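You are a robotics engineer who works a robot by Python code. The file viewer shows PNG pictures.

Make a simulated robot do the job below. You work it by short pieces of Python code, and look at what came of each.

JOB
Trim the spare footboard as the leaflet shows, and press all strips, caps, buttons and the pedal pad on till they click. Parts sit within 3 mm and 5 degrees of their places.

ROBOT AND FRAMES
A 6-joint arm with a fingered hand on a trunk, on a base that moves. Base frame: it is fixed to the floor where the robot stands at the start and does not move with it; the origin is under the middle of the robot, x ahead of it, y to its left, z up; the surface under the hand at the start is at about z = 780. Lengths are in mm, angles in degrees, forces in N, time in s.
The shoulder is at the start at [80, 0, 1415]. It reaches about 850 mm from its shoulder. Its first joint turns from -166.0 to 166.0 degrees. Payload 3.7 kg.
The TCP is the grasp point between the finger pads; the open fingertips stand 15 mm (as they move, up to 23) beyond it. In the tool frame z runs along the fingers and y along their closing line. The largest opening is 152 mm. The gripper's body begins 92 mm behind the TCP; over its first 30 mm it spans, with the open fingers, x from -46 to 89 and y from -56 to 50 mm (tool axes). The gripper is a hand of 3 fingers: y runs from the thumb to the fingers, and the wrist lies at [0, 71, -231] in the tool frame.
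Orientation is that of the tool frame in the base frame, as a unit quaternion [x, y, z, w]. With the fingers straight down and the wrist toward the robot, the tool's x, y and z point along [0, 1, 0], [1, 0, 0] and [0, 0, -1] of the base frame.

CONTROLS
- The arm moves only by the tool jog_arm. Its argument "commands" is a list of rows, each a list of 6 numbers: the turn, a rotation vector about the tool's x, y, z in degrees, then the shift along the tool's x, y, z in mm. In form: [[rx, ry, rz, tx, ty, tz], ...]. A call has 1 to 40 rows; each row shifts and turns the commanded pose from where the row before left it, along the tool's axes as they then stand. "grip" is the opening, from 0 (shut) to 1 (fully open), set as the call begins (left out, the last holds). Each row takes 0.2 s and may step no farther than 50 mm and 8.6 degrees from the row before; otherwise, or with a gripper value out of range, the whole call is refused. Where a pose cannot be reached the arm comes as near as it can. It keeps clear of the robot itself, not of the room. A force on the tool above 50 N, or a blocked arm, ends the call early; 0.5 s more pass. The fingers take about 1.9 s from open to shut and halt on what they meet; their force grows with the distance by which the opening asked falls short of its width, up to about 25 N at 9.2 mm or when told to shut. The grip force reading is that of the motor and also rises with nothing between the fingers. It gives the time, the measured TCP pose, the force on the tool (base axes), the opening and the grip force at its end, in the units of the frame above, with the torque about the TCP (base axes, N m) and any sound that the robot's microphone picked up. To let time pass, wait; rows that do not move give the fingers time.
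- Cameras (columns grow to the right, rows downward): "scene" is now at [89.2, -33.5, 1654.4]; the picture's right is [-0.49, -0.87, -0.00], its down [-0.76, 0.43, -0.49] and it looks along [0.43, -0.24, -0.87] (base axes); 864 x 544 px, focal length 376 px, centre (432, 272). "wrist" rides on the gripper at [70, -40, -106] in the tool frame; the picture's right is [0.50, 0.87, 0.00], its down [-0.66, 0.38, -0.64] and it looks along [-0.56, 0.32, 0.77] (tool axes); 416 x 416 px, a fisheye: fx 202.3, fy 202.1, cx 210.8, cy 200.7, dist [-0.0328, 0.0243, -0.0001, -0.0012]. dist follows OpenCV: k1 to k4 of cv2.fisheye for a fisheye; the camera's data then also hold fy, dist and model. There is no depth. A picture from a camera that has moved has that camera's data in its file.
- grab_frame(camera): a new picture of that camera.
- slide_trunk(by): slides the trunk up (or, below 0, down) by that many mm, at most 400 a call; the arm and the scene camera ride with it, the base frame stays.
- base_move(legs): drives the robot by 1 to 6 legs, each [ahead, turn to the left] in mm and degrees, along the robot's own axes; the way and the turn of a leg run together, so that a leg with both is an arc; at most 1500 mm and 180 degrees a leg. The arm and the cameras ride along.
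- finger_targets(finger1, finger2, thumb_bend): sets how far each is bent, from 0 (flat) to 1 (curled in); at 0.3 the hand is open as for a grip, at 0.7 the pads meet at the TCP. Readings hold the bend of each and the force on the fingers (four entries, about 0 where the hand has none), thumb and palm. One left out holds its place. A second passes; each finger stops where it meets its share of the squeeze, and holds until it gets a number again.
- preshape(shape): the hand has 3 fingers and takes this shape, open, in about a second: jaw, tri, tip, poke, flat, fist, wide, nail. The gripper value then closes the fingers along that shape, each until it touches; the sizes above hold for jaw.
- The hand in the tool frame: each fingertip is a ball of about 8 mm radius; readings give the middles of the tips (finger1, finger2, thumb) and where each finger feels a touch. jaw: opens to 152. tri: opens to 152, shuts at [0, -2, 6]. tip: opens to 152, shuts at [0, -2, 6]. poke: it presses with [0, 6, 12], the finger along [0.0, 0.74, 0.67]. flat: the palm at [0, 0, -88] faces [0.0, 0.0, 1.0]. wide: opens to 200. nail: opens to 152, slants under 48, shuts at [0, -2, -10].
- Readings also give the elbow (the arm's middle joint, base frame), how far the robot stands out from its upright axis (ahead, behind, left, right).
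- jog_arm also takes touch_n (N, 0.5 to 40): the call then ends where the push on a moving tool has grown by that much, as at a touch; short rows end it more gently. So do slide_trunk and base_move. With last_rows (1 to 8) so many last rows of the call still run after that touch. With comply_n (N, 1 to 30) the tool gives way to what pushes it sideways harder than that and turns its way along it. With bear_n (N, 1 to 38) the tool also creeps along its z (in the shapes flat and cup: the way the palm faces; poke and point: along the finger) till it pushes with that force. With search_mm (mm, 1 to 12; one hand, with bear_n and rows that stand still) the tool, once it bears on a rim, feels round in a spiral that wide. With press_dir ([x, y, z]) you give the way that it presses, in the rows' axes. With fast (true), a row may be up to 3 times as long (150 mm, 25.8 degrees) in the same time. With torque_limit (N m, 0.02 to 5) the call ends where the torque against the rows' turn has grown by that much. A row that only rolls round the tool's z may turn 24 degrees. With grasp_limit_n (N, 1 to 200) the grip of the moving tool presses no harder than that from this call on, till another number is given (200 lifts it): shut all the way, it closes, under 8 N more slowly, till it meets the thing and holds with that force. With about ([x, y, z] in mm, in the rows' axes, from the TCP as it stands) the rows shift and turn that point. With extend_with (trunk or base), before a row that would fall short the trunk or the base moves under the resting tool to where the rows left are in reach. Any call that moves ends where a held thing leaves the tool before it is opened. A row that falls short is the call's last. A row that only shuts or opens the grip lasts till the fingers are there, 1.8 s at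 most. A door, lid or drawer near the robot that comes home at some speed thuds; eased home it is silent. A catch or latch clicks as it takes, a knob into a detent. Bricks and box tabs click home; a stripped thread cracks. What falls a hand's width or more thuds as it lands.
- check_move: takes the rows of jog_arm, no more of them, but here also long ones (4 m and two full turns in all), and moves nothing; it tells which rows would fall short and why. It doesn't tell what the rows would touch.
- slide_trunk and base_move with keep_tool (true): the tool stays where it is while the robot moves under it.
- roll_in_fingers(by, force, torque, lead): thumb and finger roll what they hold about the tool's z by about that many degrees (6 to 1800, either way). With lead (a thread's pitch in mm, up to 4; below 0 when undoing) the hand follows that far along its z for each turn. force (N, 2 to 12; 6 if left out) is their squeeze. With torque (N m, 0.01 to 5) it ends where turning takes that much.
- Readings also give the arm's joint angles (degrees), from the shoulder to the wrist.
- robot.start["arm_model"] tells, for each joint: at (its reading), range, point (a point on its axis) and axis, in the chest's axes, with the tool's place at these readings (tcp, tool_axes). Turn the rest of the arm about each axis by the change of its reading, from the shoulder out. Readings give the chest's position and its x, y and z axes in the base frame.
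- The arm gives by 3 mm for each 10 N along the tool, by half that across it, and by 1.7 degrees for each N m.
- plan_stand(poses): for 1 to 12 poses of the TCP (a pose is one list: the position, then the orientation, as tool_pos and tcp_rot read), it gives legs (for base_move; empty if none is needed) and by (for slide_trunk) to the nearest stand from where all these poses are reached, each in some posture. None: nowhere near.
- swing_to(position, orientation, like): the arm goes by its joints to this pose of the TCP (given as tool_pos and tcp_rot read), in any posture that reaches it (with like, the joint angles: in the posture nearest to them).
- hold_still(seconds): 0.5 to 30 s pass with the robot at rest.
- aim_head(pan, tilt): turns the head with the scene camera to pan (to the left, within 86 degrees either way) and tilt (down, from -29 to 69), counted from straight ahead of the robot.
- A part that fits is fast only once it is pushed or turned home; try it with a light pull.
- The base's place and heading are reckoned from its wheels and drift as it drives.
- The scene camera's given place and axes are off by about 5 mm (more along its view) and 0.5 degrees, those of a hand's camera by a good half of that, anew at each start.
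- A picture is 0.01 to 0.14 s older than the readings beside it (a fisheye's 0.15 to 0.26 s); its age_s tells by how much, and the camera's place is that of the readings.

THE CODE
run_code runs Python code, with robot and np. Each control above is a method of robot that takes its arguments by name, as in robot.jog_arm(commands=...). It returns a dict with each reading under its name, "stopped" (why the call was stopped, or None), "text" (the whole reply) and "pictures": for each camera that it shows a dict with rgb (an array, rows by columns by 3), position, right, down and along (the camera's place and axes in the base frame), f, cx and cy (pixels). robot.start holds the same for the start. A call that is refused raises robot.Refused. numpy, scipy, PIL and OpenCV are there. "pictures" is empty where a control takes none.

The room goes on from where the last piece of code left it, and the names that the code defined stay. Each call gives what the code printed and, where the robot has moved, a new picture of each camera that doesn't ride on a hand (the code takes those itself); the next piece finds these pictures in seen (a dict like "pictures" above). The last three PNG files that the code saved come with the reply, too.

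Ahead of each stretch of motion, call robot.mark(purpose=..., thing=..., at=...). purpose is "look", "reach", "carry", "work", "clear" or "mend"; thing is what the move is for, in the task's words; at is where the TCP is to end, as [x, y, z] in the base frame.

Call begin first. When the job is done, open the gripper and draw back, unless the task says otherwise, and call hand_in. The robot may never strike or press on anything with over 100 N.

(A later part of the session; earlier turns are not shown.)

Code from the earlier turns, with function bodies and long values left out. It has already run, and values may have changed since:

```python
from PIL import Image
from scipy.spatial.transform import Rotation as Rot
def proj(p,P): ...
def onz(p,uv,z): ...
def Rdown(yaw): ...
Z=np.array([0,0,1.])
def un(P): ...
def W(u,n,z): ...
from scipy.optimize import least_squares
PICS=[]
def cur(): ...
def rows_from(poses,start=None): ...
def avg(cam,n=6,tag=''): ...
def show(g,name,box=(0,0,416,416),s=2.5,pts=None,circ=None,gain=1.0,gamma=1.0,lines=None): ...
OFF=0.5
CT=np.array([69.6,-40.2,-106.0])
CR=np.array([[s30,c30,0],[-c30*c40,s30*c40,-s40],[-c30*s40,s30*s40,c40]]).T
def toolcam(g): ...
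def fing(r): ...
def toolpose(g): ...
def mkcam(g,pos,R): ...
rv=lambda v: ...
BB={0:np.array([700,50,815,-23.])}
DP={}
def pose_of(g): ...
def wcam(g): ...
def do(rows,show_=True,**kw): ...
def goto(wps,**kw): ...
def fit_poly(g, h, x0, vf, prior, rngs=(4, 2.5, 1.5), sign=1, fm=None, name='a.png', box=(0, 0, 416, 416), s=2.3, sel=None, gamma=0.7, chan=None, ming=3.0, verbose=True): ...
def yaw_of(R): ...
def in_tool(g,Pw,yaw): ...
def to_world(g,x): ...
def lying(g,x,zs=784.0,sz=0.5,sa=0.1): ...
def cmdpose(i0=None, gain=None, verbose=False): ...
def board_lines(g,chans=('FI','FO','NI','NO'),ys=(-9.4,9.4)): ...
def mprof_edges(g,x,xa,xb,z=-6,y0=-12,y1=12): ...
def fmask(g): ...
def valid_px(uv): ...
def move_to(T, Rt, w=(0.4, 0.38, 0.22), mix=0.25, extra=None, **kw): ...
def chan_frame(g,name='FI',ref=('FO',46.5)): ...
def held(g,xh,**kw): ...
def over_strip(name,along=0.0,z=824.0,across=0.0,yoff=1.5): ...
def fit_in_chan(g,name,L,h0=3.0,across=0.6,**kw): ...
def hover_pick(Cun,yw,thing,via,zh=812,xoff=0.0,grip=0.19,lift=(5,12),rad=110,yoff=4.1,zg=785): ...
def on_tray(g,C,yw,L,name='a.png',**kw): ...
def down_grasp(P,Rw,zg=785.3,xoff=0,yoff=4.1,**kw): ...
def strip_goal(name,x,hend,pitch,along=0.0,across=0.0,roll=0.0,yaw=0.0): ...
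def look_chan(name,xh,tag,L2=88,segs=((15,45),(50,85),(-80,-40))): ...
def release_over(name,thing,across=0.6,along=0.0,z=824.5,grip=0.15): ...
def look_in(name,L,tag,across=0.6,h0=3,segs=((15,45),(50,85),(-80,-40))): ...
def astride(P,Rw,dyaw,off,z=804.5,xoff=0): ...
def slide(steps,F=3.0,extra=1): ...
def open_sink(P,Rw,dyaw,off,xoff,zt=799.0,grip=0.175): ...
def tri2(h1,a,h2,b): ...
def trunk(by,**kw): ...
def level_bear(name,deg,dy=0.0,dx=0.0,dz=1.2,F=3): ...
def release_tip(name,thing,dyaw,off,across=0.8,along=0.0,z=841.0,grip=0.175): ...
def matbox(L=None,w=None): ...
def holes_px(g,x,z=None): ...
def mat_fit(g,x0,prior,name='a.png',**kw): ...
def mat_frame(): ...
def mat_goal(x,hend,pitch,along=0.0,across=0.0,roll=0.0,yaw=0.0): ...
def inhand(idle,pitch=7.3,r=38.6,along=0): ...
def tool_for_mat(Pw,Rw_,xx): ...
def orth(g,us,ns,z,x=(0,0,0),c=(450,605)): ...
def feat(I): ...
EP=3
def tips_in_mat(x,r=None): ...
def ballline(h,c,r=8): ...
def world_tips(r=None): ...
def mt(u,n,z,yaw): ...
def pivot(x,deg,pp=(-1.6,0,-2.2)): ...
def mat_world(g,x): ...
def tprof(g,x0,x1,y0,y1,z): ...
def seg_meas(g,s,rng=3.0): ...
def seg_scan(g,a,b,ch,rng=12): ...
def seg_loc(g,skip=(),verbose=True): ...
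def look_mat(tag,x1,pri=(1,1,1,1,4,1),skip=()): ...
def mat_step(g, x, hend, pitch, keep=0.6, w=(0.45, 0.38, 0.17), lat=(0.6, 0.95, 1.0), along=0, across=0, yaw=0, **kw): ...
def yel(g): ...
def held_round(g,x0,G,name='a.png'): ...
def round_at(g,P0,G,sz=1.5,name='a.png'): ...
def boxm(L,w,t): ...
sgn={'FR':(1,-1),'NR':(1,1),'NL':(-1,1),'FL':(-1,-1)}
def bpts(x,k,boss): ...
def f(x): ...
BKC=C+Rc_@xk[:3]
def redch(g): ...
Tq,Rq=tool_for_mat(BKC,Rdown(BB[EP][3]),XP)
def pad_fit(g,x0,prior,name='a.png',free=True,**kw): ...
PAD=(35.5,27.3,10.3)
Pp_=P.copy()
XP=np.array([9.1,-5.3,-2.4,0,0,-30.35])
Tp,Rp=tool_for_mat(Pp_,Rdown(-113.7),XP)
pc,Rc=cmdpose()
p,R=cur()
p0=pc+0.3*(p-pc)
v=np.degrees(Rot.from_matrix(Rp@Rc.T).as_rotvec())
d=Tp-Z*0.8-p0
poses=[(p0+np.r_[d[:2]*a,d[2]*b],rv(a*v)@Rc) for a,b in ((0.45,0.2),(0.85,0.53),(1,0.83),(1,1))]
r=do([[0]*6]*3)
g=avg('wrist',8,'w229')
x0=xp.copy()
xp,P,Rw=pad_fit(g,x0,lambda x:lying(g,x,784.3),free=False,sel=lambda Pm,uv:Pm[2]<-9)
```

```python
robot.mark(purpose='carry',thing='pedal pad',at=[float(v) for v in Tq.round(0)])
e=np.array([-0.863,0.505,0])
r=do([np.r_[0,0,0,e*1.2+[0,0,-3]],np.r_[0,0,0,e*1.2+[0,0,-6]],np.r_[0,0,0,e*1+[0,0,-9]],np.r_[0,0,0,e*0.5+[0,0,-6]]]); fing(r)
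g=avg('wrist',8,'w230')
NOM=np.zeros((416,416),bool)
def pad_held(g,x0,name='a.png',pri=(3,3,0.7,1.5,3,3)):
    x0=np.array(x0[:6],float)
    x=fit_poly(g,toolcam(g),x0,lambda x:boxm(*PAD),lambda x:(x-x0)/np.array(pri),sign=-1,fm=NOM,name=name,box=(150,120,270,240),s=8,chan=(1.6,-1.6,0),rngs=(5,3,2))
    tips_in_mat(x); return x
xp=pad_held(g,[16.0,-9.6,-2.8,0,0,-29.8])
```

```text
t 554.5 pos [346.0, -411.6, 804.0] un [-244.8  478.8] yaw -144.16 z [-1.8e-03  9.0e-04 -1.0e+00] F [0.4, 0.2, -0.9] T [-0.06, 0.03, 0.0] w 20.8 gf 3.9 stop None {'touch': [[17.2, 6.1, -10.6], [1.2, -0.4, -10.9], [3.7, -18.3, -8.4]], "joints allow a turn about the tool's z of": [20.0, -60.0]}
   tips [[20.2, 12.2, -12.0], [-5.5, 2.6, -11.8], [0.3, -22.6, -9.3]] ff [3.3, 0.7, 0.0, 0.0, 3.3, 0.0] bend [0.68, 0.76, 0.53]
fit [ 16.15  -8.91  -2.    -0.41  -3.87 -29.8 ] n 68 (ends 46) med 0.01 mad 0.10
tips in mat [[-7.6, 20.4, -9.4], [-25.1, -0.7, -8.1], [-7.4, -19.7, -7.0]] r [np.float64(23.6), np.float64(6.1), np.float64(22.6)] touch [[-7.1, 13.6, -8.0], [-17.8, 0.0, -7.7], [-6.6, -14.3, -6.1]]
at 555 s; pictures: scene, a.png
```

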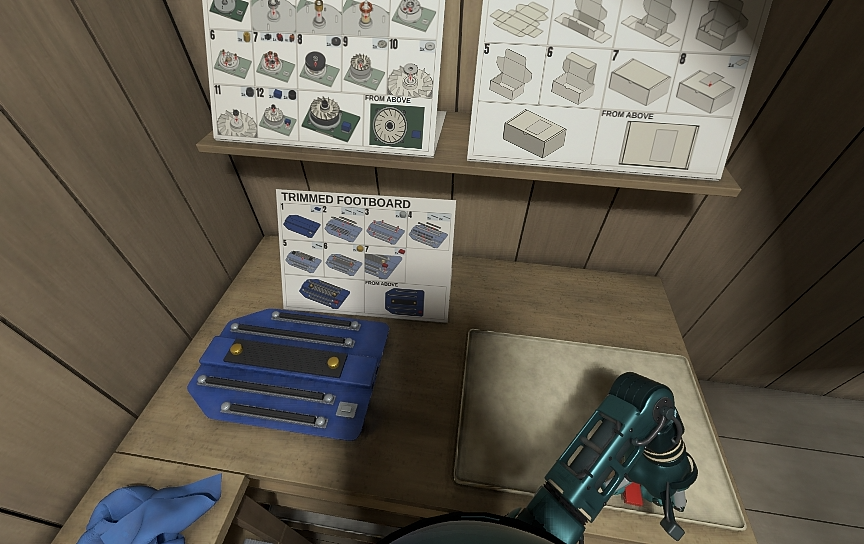

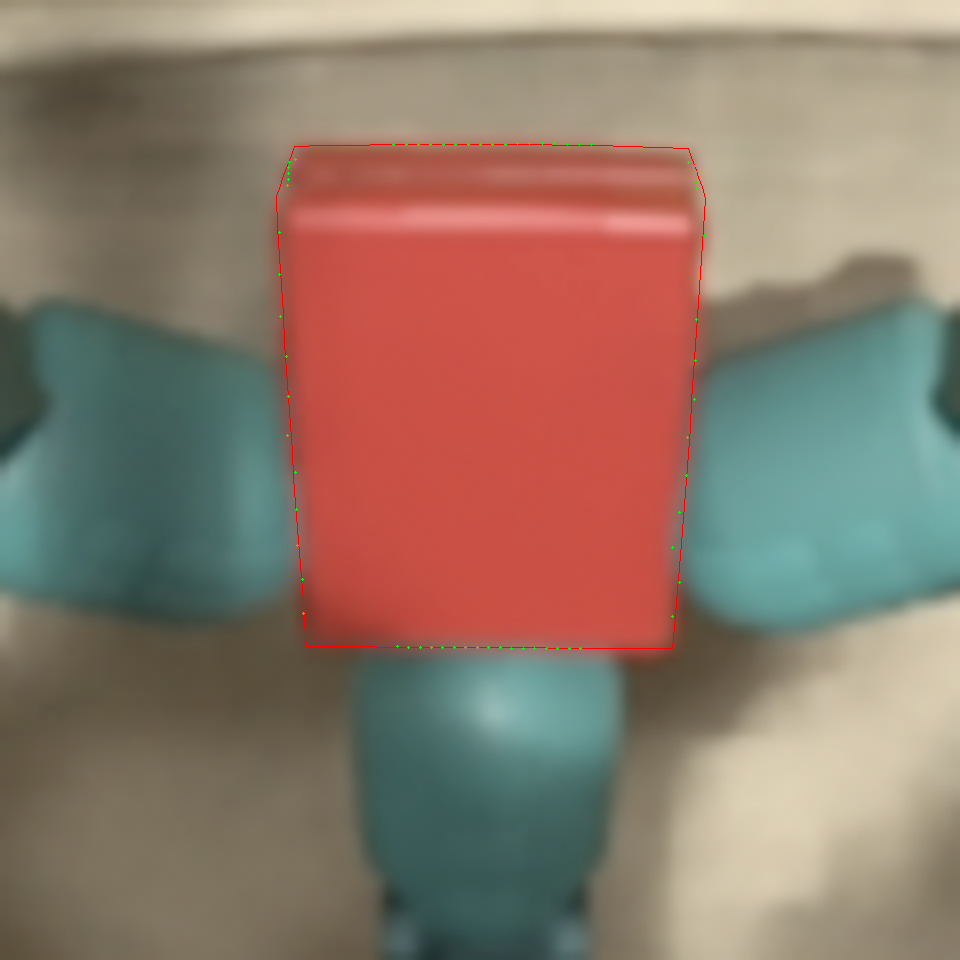

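```python
XP=xp.copy(); XP[4]=-3.2; XP[3]=0; RB=Rdown(BB[EP][3])
Tq,Rq=tool_for_mat(BKC+Z*29,RB,XP); print(un(Tq),Tq[2],yaw_of(Rq))
wps=[(W(-200,492,838),Rdown(-136)),(W(40,540,858),Rdown(-96)),(Tq,Rq)]
goto(wps,rad=120,run=False)
r=goto(wps,rad=120,extra=[[0]*6])
g=avg('wrist',8,'w231'); xp=pad_held(g,xp)
def bracket_lines(g):
    h=wcam(g); o=['FR','NR','NL','FL','FR']; out=[]
    for bb in (False,True):
        P=np.array([BKC+RB@(np.array([sgn[k][0]*9.35,sgn[k][1]*5.5,-4.4]) if bb else np.array([sgn[k][0]*17.9,sgn[k][1]*14,0])) for k in o]); out.append(proj(h,np.vstack([np.linspace(P[i],P[i+1],6) for i in range(4)])))
    return out
show(g,'b.png',s=2.3,gamma=0.7,lines=board_lines(g)+bracket_lines(g)); show(g,'c.png',box=(170,105,250,175),s=13,gamma=0.7,lines=bracket_lines(g))
```

```text
[303.84592713 510.94963225] 861.0354405712033 -51.7816769953158
max err 0.0 J6min -114 J7 -122..-111 J4min 97 elbow zmin 955 (n 285)
[[-229, 484, 816], [-201, 491, 830], [-163, 499, 838], [-125, 507, 844], [-87, 515, 847], [-49, 522, 850], [-10, 527, 853], [29, 530, 855], [68, 532, 857], [107, 531, 858], [146, 528, 859], [185, 524, 860], [224, 520, 860], [263, 515, 861], [290, 512, 861], [304, 511, 861]]
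max err 0.0 J6min -114 J7 -122..-111 J4min 97 elbow zmin 955 (n 285)
[[-229, 484, 816], [-201, 491, 830], [-163, 499, 838], [-125, 507, 844], [-87, 515, 847], [-49, 522, 850], [-10, 527, 853], [29, 530, 855], [68, 532, 857], [107, 531, 858], [146, 528, 859], [185, 524, 860], [224, 520, 860], [263, 515, 861], [290, 512, 861], [304, 511, 861]]
t 558.4 pos [587.1, 79.5, 862.6] un [301.4 510.1] yaw -51.64 z [-0.0164 -0.0502 -0.9986] F [1.3, 0.8, -0.5] T [-0.02, -0.01, 0.02] w 20.8 gf 4.7 stop None {'touch': [[17.8, 5.3, -10.1], [1.1, -0.6, -11.6], [5.2, -18.1, -7.1]], "joints allow a turn about the tool's z of": [10.0, -60.0]}
   tips [[20.2, 12.2, -12.0], [-5.5, 2.6, -11.8], [0.3, -22.6, -9.3]] ff [4.1, 0.9, 0.1, 0.0, 3.9, 0.0] bend [0.68, 0.76, 0.53]
fit [ 15.89  -9.07  -2.43  -1.12  -3.42 -27.89] n 68 (ends 46) med -0.02 mad 0.24
tips in mat [[-6.7, 21.0, -8.8], [-24.9, 0.5, -7.9], [-7.8, -19.1, -6.8]] r [np.float64(23.6), np.float64(6.1), np.float64(22.6)] touch [[-5.5, 13.7, -7.1], [-17.6, 0.7, -8.1], [-5.5, -12.9, -4.6]]
at 558 s; pictures: scene, a.png, b.png, c.png
```

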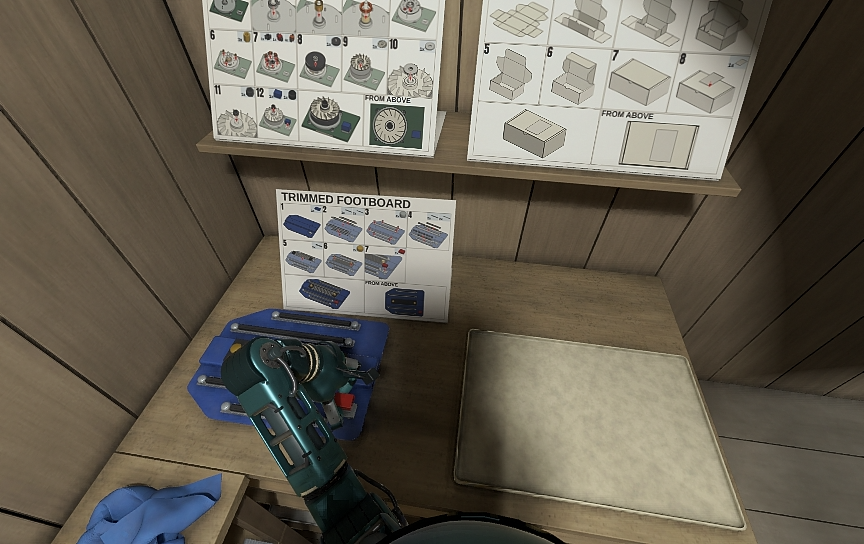

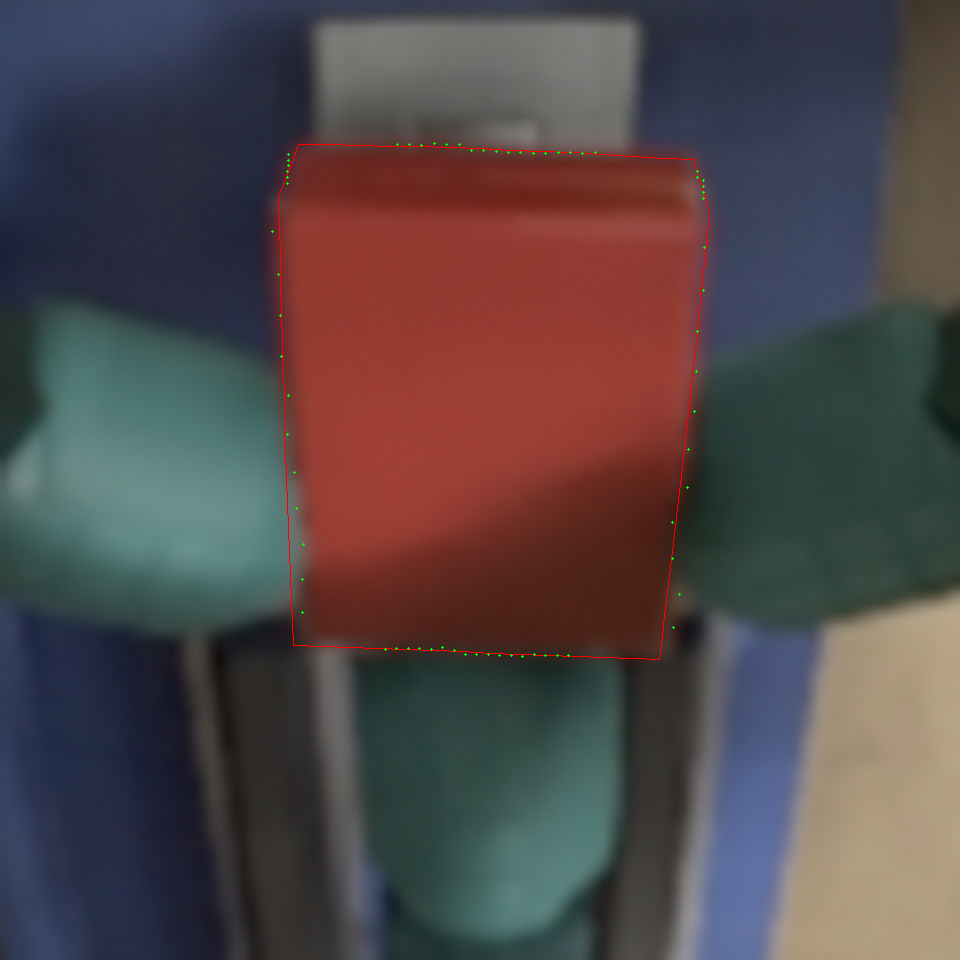

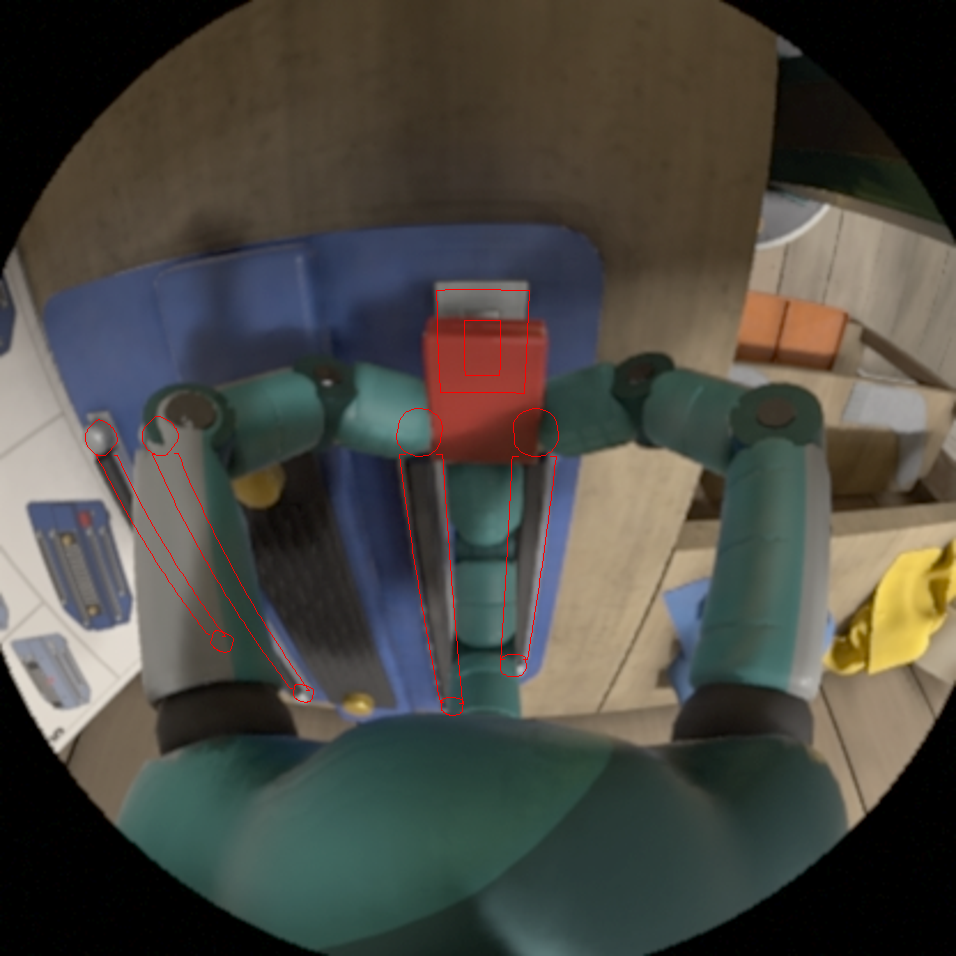

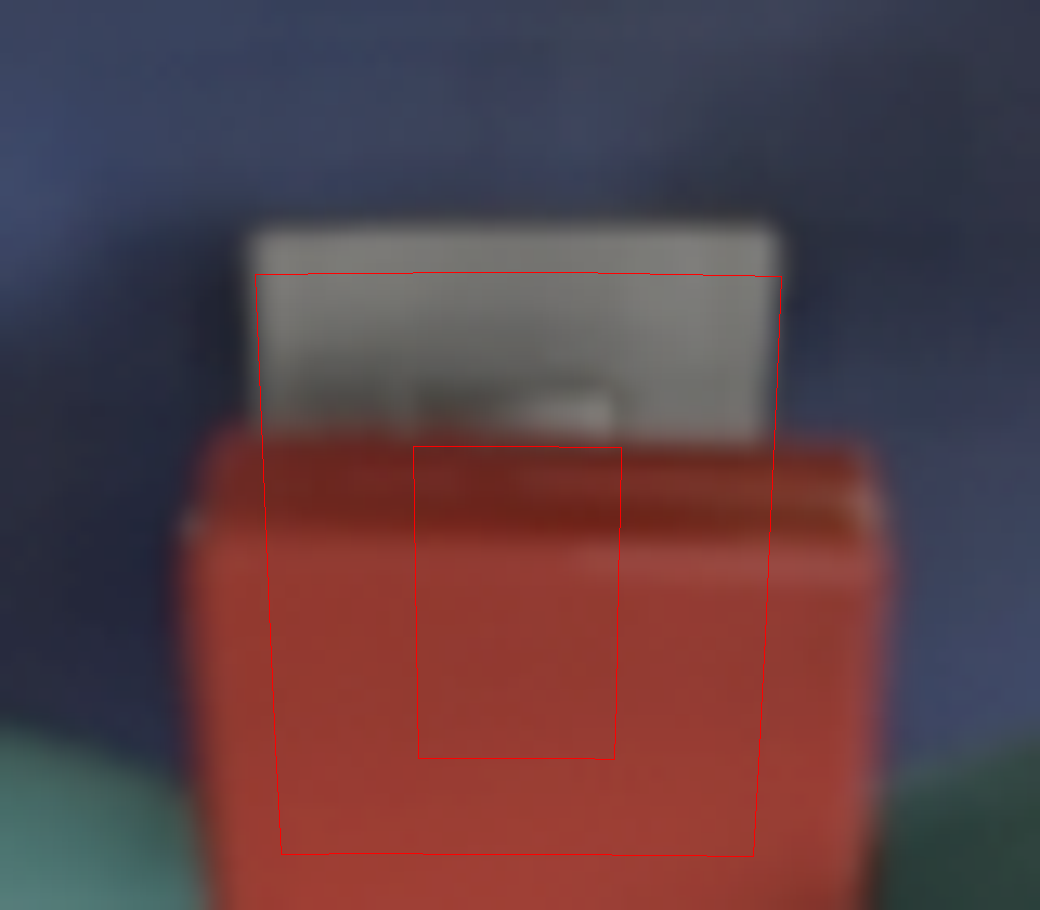

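```python
def brk_loc(g,obs):
    p,R=toolpose(g)
    def pt(k):
        s=sgn[k[:2]]; return BKC+RB@(np.array([s[0]*9.35,s[1]*5.5,-4.4]) if k.endswith('b') else np.array([s[0]*17.9,s[1]*14,1.5 if k.endswith('l') else 0]))
    def f(x):
        R_=rv(x[3:])@R; h=mkcam(g,p+x[:3]+R_@CT,R_@CR); return np.r_[np.concatenate([proj(h,pt(k))-v for k,v in obs.items()])/0.4,x[:2]/1.5,x[2]/1.0,x[3:]/0.14]
    s=least_squares(f,np.zeros(6)); DP[g['id']]=s.x; print('DP',s.x.round(2),un(s.x[:3]).round(1),'res',(s.fun[:-6]*0.4).round(1))
c2=lambda a,b:(170+a/13-OFF,105+b/13-OFF)
brk_loc(g,{'FRl':c2(248,229),'NRl':c2(780,226),'NRb':c2(613,395)})
XP=np.array([16.0,-9.0,-2.3,-0.5,-3.3,-28.2])
def pad_state(g,x):
    P,Rw=to_world(g,x); e=RB.T@(P-BKC)*[1,1,-1]; print('pad vs bracket (along,across,height)',e.round(1),'yaw %.1f'%(yaw_of(Rw)-BB[EP][3]),'tilt',np.degrees(Rw[2,:2]).round(1)); return e
pad_state(g,XP)
def pad_step(g,x,h,keep=0.5,**kw):
    Tq,Rq=tool_for_mat(BKC+Z*h,RB,x); pt,Rt=pose_of(g); pc,Rc=cmdpose()
    p0=pc+keep*(pt-pc); R0=rv(keep*np.degrees(Rot.from_matrix(Rt@Rc.T).as_rotvec()))@Rc
    v=np.degrees(Rot.from_matrix(Rq@R0.T).as_rotvec()); d=Tq-p0; print('true-cmd',un(pt-pc).round(1),(pt-pc)[2].round(1),'step un',un(d).round(1),d[2].round(1),v.round(2))
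    poses=[(p0+np.r_[d[:2]*a,d[2]*b],rv(a*v)@R0) for a,b in ((0.55,0.33),(0.92,0.76),(1,1))]
    r=do(rows_from(poses,start=(p0,R0))+[[0]*6],**kw); fing(r); return r
r=pad_step(g,XP,7.5)
gA=g; g=avg('wrist',8,'w232'); xp=pad_held(g,XP)
show(g,'b.png',s=2.3,gamma=0.7,lines=board_lines(g)+bracket_lines(g)); show(g,'c.png',box=(170,105,250,175),s=13,gamma=0.6,gain=1.3,lines=bracket_lines(g))
```

```text
DP [ 0.62  2.44  0.15  0.01  0.   -0.02] [ 2.5 -0.4] res [ 0.2 -0.4 -0.4 -0.1  0.2  0.6]
pad vs bracket (along,across,height) [-1.   1.4 30.9] yaw -1.5 tilt [-0.3  0.2]
true-cmd [ 1.4 -1.4] 1.3 step un [-0.3  0.3] -22.8 [-0.33 -0.18  1.52]
t 559.7 pos [588.6, 80.1, 840.8] un [302.6 511.2] yaw -50.44 z [-0.0183 -0.0554 -0.9983] F [0.5, -0.5, 0.5] T [-0.01, -0.03, 0.01] w 20.7 gf 4.2 stop None {'touch': [[17.1, 5.9, -10.6], [0.7, -1.1, -9.9], [4.1, -17.7, -8.3]], "joints allow a turn about the tool's z of": [10.0, -50.0]}
   tips [[20.2, 12.2, -12.0], [-5.5, 2.6, -11.8], [0.3, -22.6, -9.3]] ff [3.8, 1.0, 0.0, 0.1, 3.8, 0.1] bend [0.68, 0.76, 0.53]
fit [ 16.19  -9.11  -2.61  -1.23  -3.5  -28.35] n 68 (ends 46) med -0.00 mad 0.23
tips in mat [[-7.1, 20.8, -8.5], [-25.2, 0.2, -7.7], [-8.0, -19.3, -6.6]] r [np.float64(23.6), np.float64(6.1), np.float64(22.6)] touch [[-6.8, 13.8, -7.3], [-17.8, -0.2, -6.2], [-6.9, -13.2, -5.6]]
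at 560 s; pictures: scene, a.png, b.png, c.png
```

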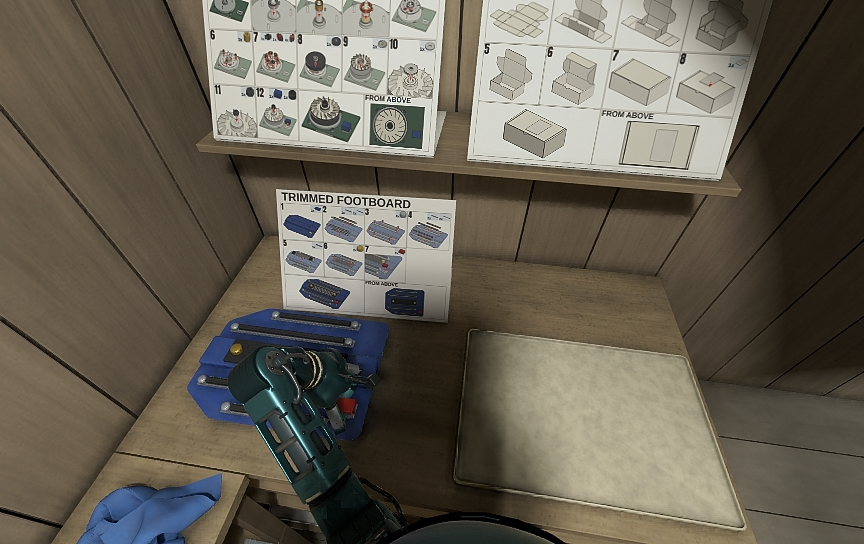

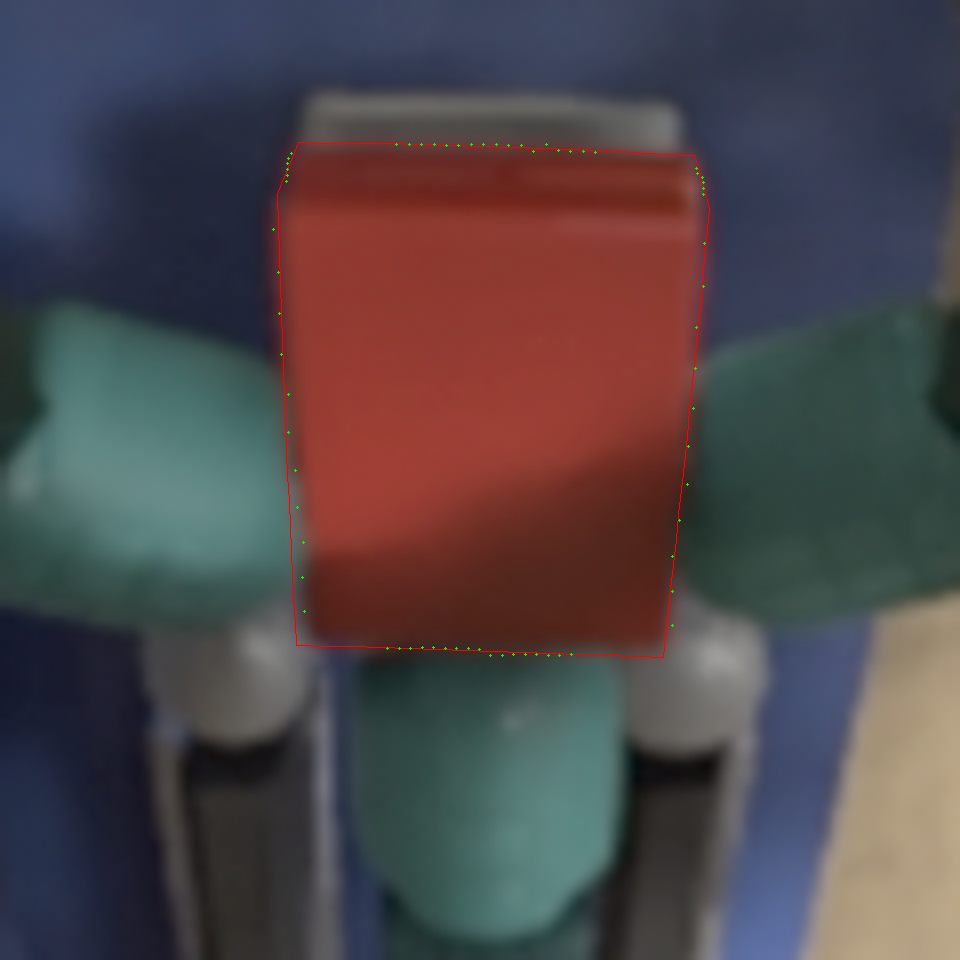

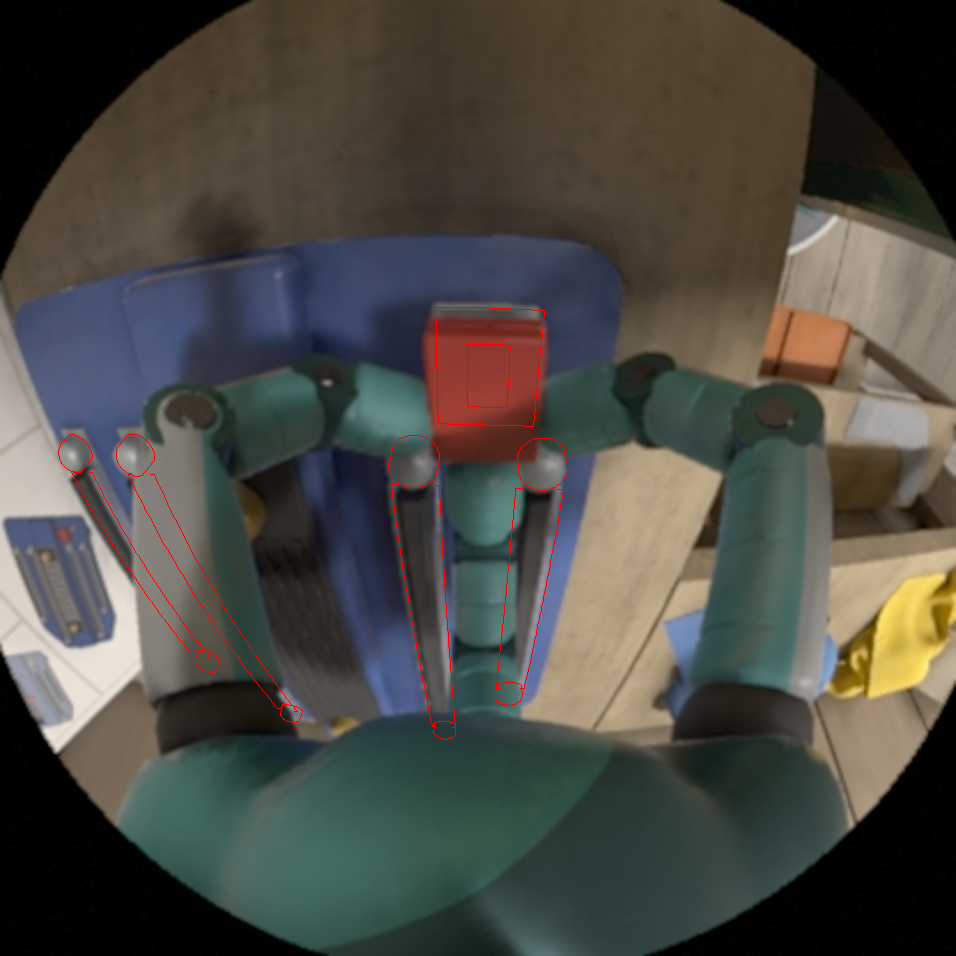

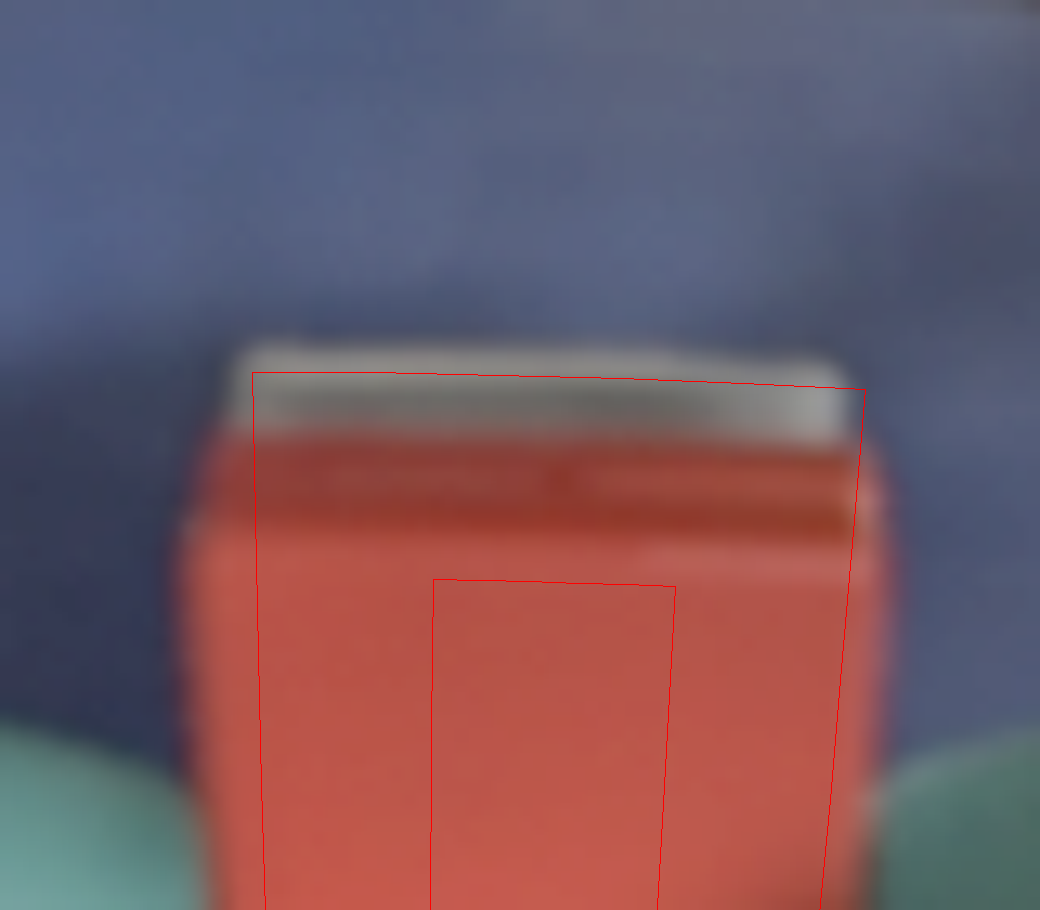

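```python
brk_loc(g,{'FRl':c2(236,345),'NRl':c2(846,361)}); XP=(XP+xp)/2; e=pad_state(g,XP)
pt,Rt=pose_of(g); pc,Rc=cmdpose(); print('true-cmd in bracket frame',(RB.T@(pt-pc)).round(1))
ec=e[:2]-0.4*(RB.T@(pt-pc))[:2]; d=Rt.T@(RB@np.r_[-ec,2.0]); dn=Rt.T@(-Z); print(ec.round(1))
r=do([np.r_[0,0,0,d]]+[[0]*6]*5,bear_n=3,press_dir=[float(v) for v in dn]); fing(r)
g=avg('wrist',8,'w233'); xp=pad_held(g,XP); pad_state(g,xp)
show(g,'c.png',box=(170,105,250,175),s=13,gamma=0.6,gain=1.3,lines=bracket_lines(g))
```

```text
DP [-0.45  1.13 -0.07  0.    0.   -0.  ] [ 0.9 -0.9] res [ 0.1  0.  -0.1  0. ]
pad vs bracket (along,across,height) [-0.4  0.2  9.2] yaw -0.2 tilt [-0.   0.6]
true-cmd in bracket frame [-1.4  0.8 -1.7]
[ 0.1 -0.1]
t 561.4 pos [588.4, 80.0, 835.3] un [302.4 511.1] yaw -50.44 z [-0.0158 -0.0566 -0.9983] F [0.0, 0.2, 2.0] T [-0.02, 0.02, 0.01] w 20.6 gf 5.9 stop None {'mean force': [-0.07, -0.05, 1.62], 'touch': [[16.8, 6.2, -10.5], [0.8, -0.6, -10.7], [2.4, -16.2, -10.7]], "joints allow a turn about the tool's z of": [20.0, -50.0]}
   tips [[20.0, 10.9, -11.1], [-5.5, 2.6, -11.8], [0.5, -23.2, -10.9]] ff [5.3, 2.3, 0.1, 0.1, 4.7, 0.0] bend [0.69, 0.76, 0.53]
fit [ 16.04  -9.1   -3.6   -0.17  -6.75 -29.24] n 68 (ends 46) med 0.02 mad 0.19
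tips in mat [[-7.1, 19.4, -6.6], [-25.3, -0.3, -5.3], [-7.5, -19.9, -6.5]] r [np.float64(22.8), np.float64(6.1), np.float64(23.2)] touch [[-7.6, 13.7, -6.0], [-18.2, -0.0, -5.0], [-9.2, -12.8, -6.1]]
pad vs bracket (along,across,height) [ 0.7 -0.5  5.3] yaw 0.8 tilt [-3.4 -0.1]
at 561 s; pictures: scene, a.png, c.png
```

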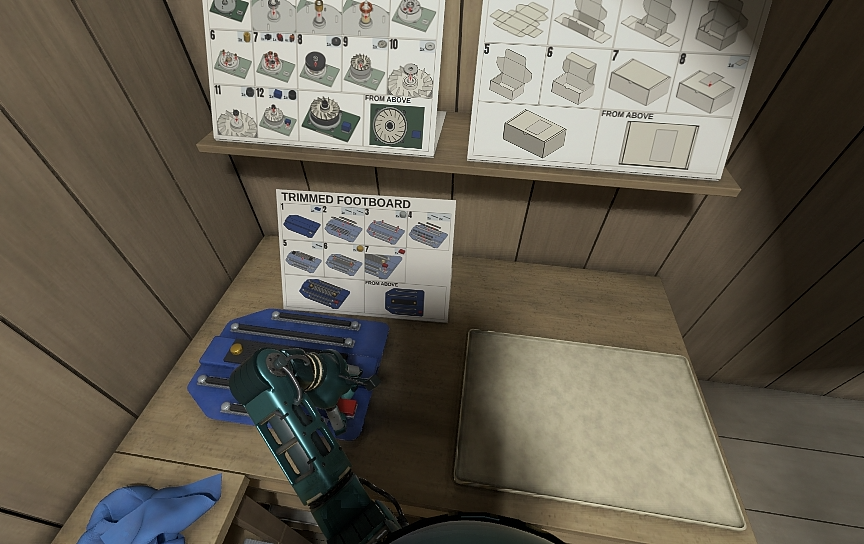

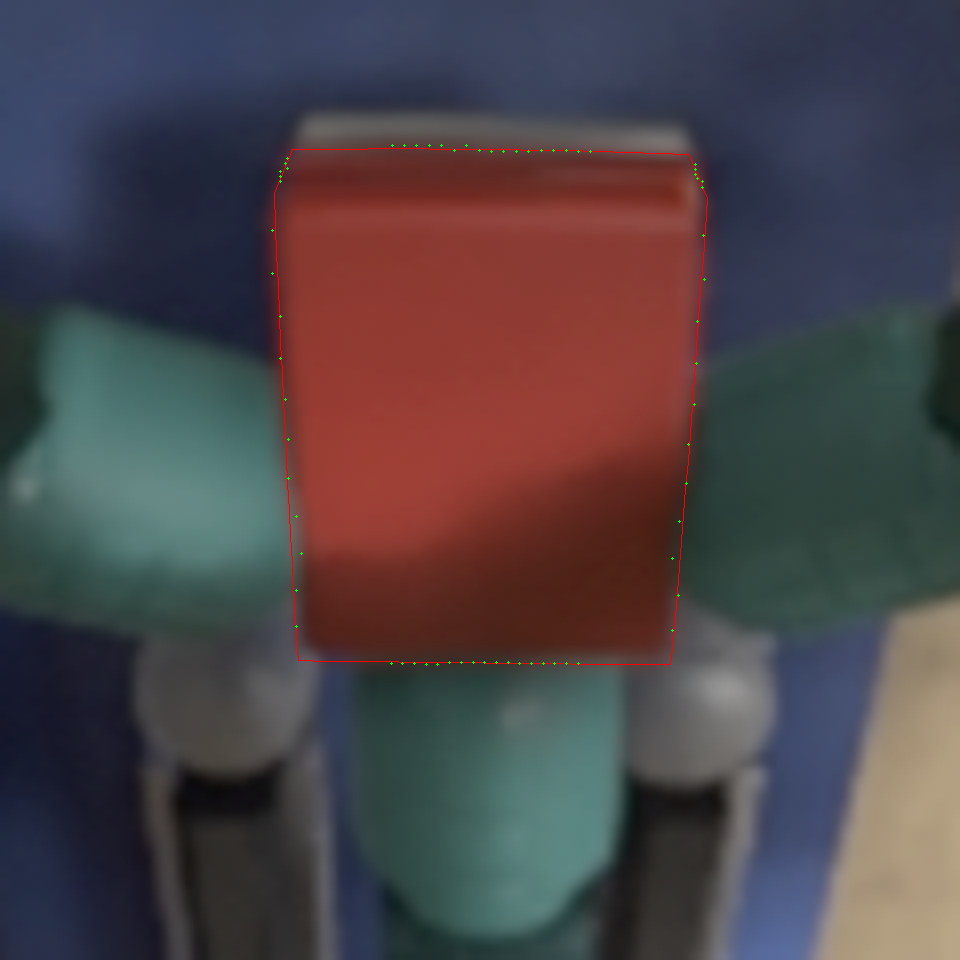

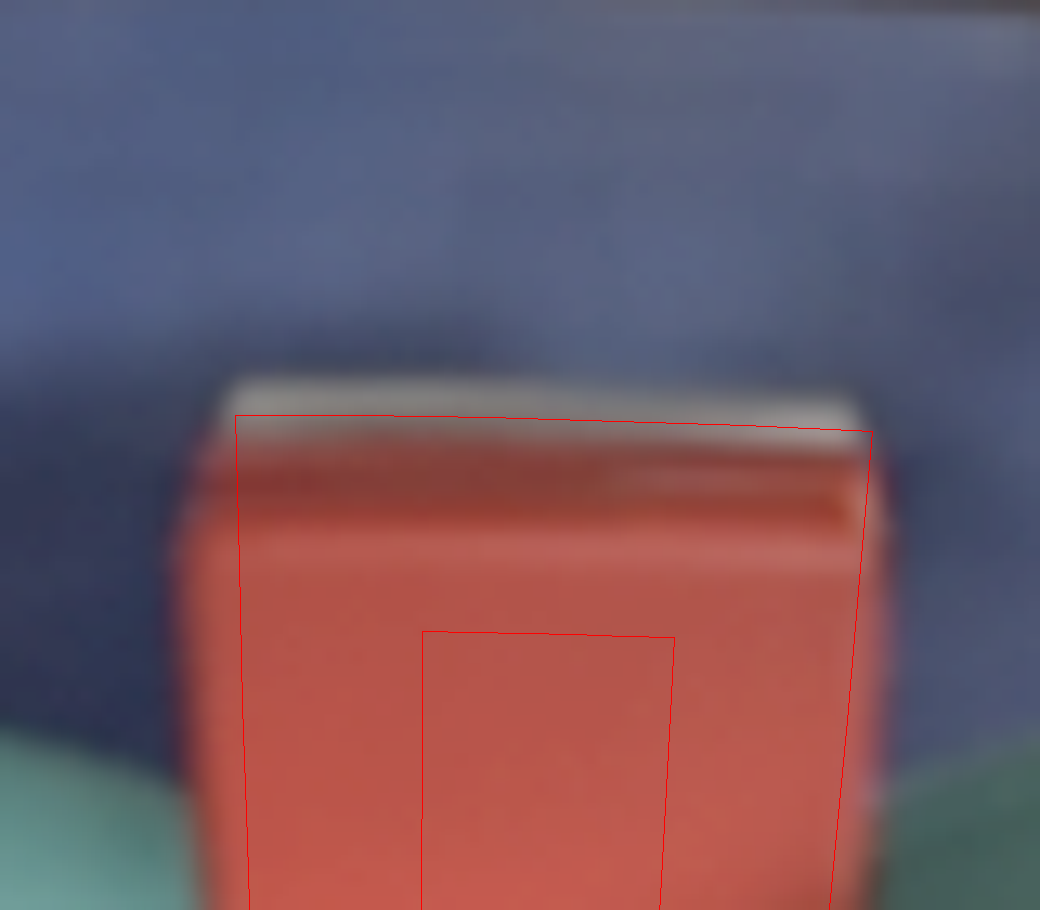

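```python
brk_loc(g,{'FRl':c2(227,378),'NRl':c2(857,397)}); pad_state(g,xp)
# luminance profiles down the middle, before and after the touch
def vprof(g_,u0=197,u1=223,v0=122,v1=215):
    return g_['rgb'][v0:v1,u0:u1].astype(float).mean(1)
import PIL.ImageDraw as ID
ims=[show(byt_,None,box=(180,122,245,212),s=7,gamma=0.6,gain=1.3) for byt_ in [x for x in PICS if x['tag'] in ('w230','w232','w233')]]
O=Image.new('RGB',(sum(i.width for i in ims),ims[0].height)); xx_=0
for I in ims: O.paste(I,(xx_,0)); xx_+=I.width
O.save('a.png')
for tag in ('w232','w233'):
    g_=[x for x in PICS if x['tag']==tag][0]; pf=vprof(g_); L=pf@[0.3,0.59,0.11]
    print(tag,[(122+i,round(v)) for i,v in enumerate(L) if 128<=122+i<=150 or 196<=122+i<=208])
gs=avg('scene',8,'s18'); show(gs,'b.png',box=(315,380,385,440),s=14,gamma=0.7)
```

```text
DP [-0.1   1.24  0.22 -0.   -0.    0.01] [ 1.1 -0.6] res [-0.   0.1  0.  -0.1]
pad vs bracket (along,across,height) [-0.4  0.1  5.5] yaw 0.8 tilt [-3.4 -0.1]
w232 [(128, 36), (129, 35), (130, 34), (131, 42), (132, 61), (133, 69), (134, 56), (135, 45), (136, 43), (137, 43), (138, 40), (139, 35), (140, 34), (141, 37), (142, 37), (143, 35), (144, 34), (145, 38), (146, 46), (147, 53), (148, 55), (149, 55), (150, 54), (196, 26), (197, 26), (198, 25), (199, 25), (200, 25), (201, 26), (202, 26), (203, 28), (204, 31), (205, 34), (206, 37), (207, 41), (208, 44)]
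w233 [(128, 38), (129, 36), (130, 34), (131, 33), (132, 32), (133, 34), (134, 45), (135, 56), (136, 57), (137, 51), (138, 45), (139, 37), (140, 34), (141, 34), (142, 35), (143, 36), (144, 39), (145, 47), (146, 57), (147, 60), (148, 57), (149, 54), (150, 54), (196, 26), (197, 26), (198, 25), (199, 25), (200, 25), (201, 26), (202, 29), (203, 31), (204, 33), (205, 36), (206, 39), (207, 43), (208, 47)]
at 561 s; pictures: a.png, b.png
```

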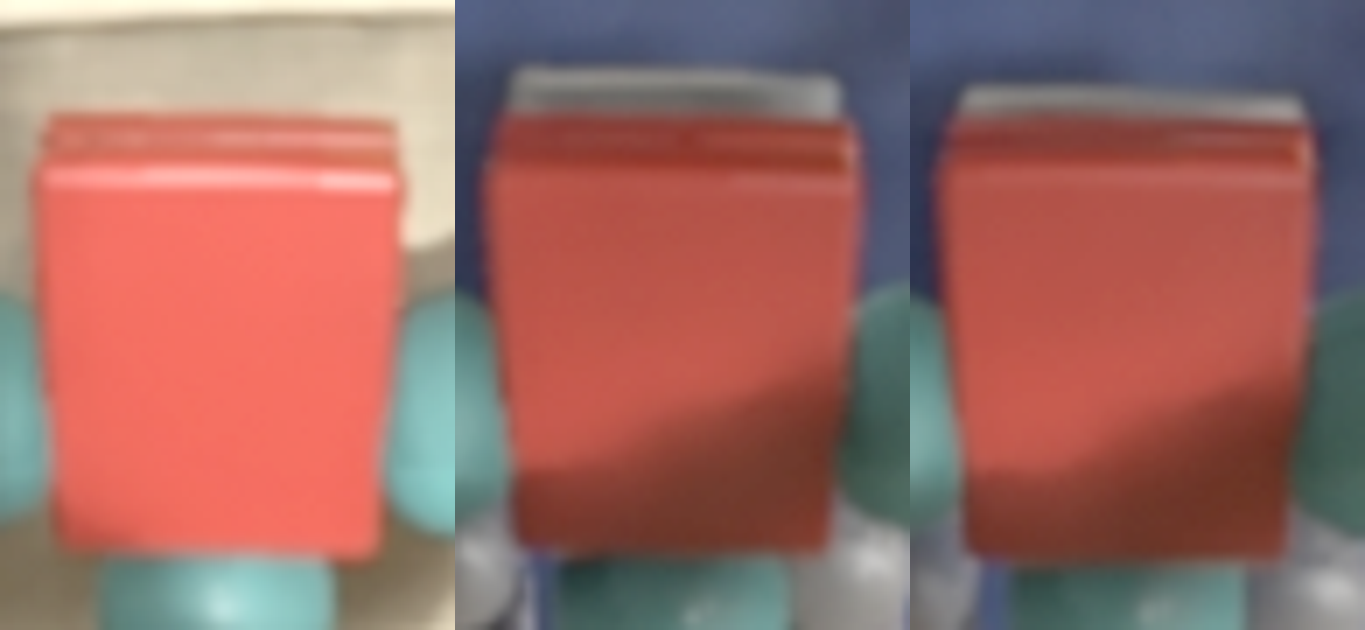

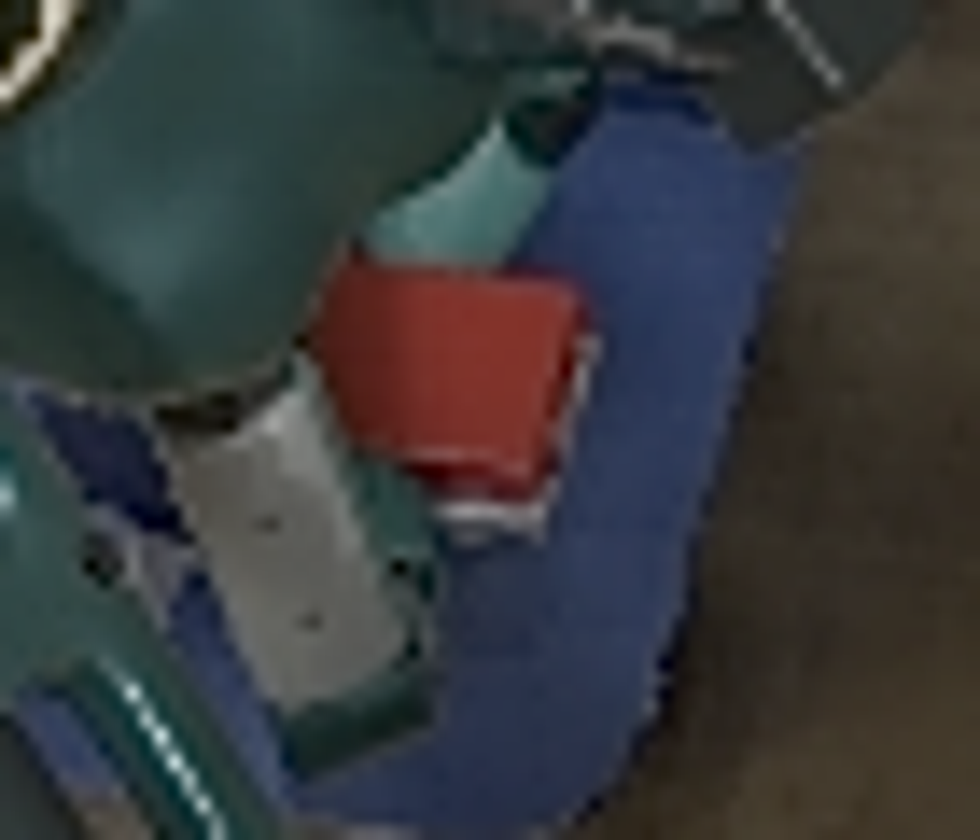

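```python
p,R=cur(); d=R.T@(RB@np.array([-1.5,0,0])); dn=R.T@(-Z)
r=do([np.r_[0,0,0,d*0.5],np.r_[0,0,0,d*0.5]]+[[0]*6]*3,bear_n=2.5,press_dir=[float(v) for v in dn]); fing(r); print('F in bracket',(RB.T@np.array(r['mean force'])).round(1))
g=avg('wrist',8,'w234'); xp=pad_held(g,xp); pad_state(g,xp)
show(g,'c.png',box=(170,105,250,175),s=13,gamma=0.6,gain=1.3,lines=bracket_lines(g))
```

```text
t 562.9 pos [588.6, 81.5, 833.0] un [303.8 510.7] yaw -50.44 z [-0.0183 -0.0554 -0.9983] F [0.6, -0.1, -0.2] T [-0.01, 0.0, 0.01] w 20.6 gf 4.7 stop None {'mean force': [-0.09, -0.24, 0.13], 'touch': [[16.4, 6.2, -9.1], [1.0, -0.4, -10.8], [3.5, -18.0, -10.1]], "joints allow a turn about the tool's z of": [20.0, -50.0]}
   tips [[19.8, 12.5, -10.9], [-5.5, 2.6, -11.8], [0.5, -23.2, -10.9]] ff [3.9, 0.8, 0.0, 0.1, 4.2, 0.1] bend [0.68, 0.76, 0.53]
F in bracket [ 0.3 -0.  -0.1]
fit [ 16.55  -9.49  -3.48   1.26  -4.11 -29.81] n 68 (ends 46) med 0.01 mad 0.16
tips in mat [[-8.6, 20.5, -7.3], [-25.7, -0.6, -6.5], [-7.6, -20.0, -6.5]] r [np.float64(23.4), np.float64(6.1), np.float64(23.2)] touch [[-8.3, 13.4, -5.3], [-18.5, 0.0, -6.0], [-7.5, -14.0, -5.8]]
pad vs bracket (along,across,height) [-0.7 -0.   2.4] yaw 1.4 tilt [-0.7 -1.4]
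at 563 s; pictures: scene, a.png, c.png
```

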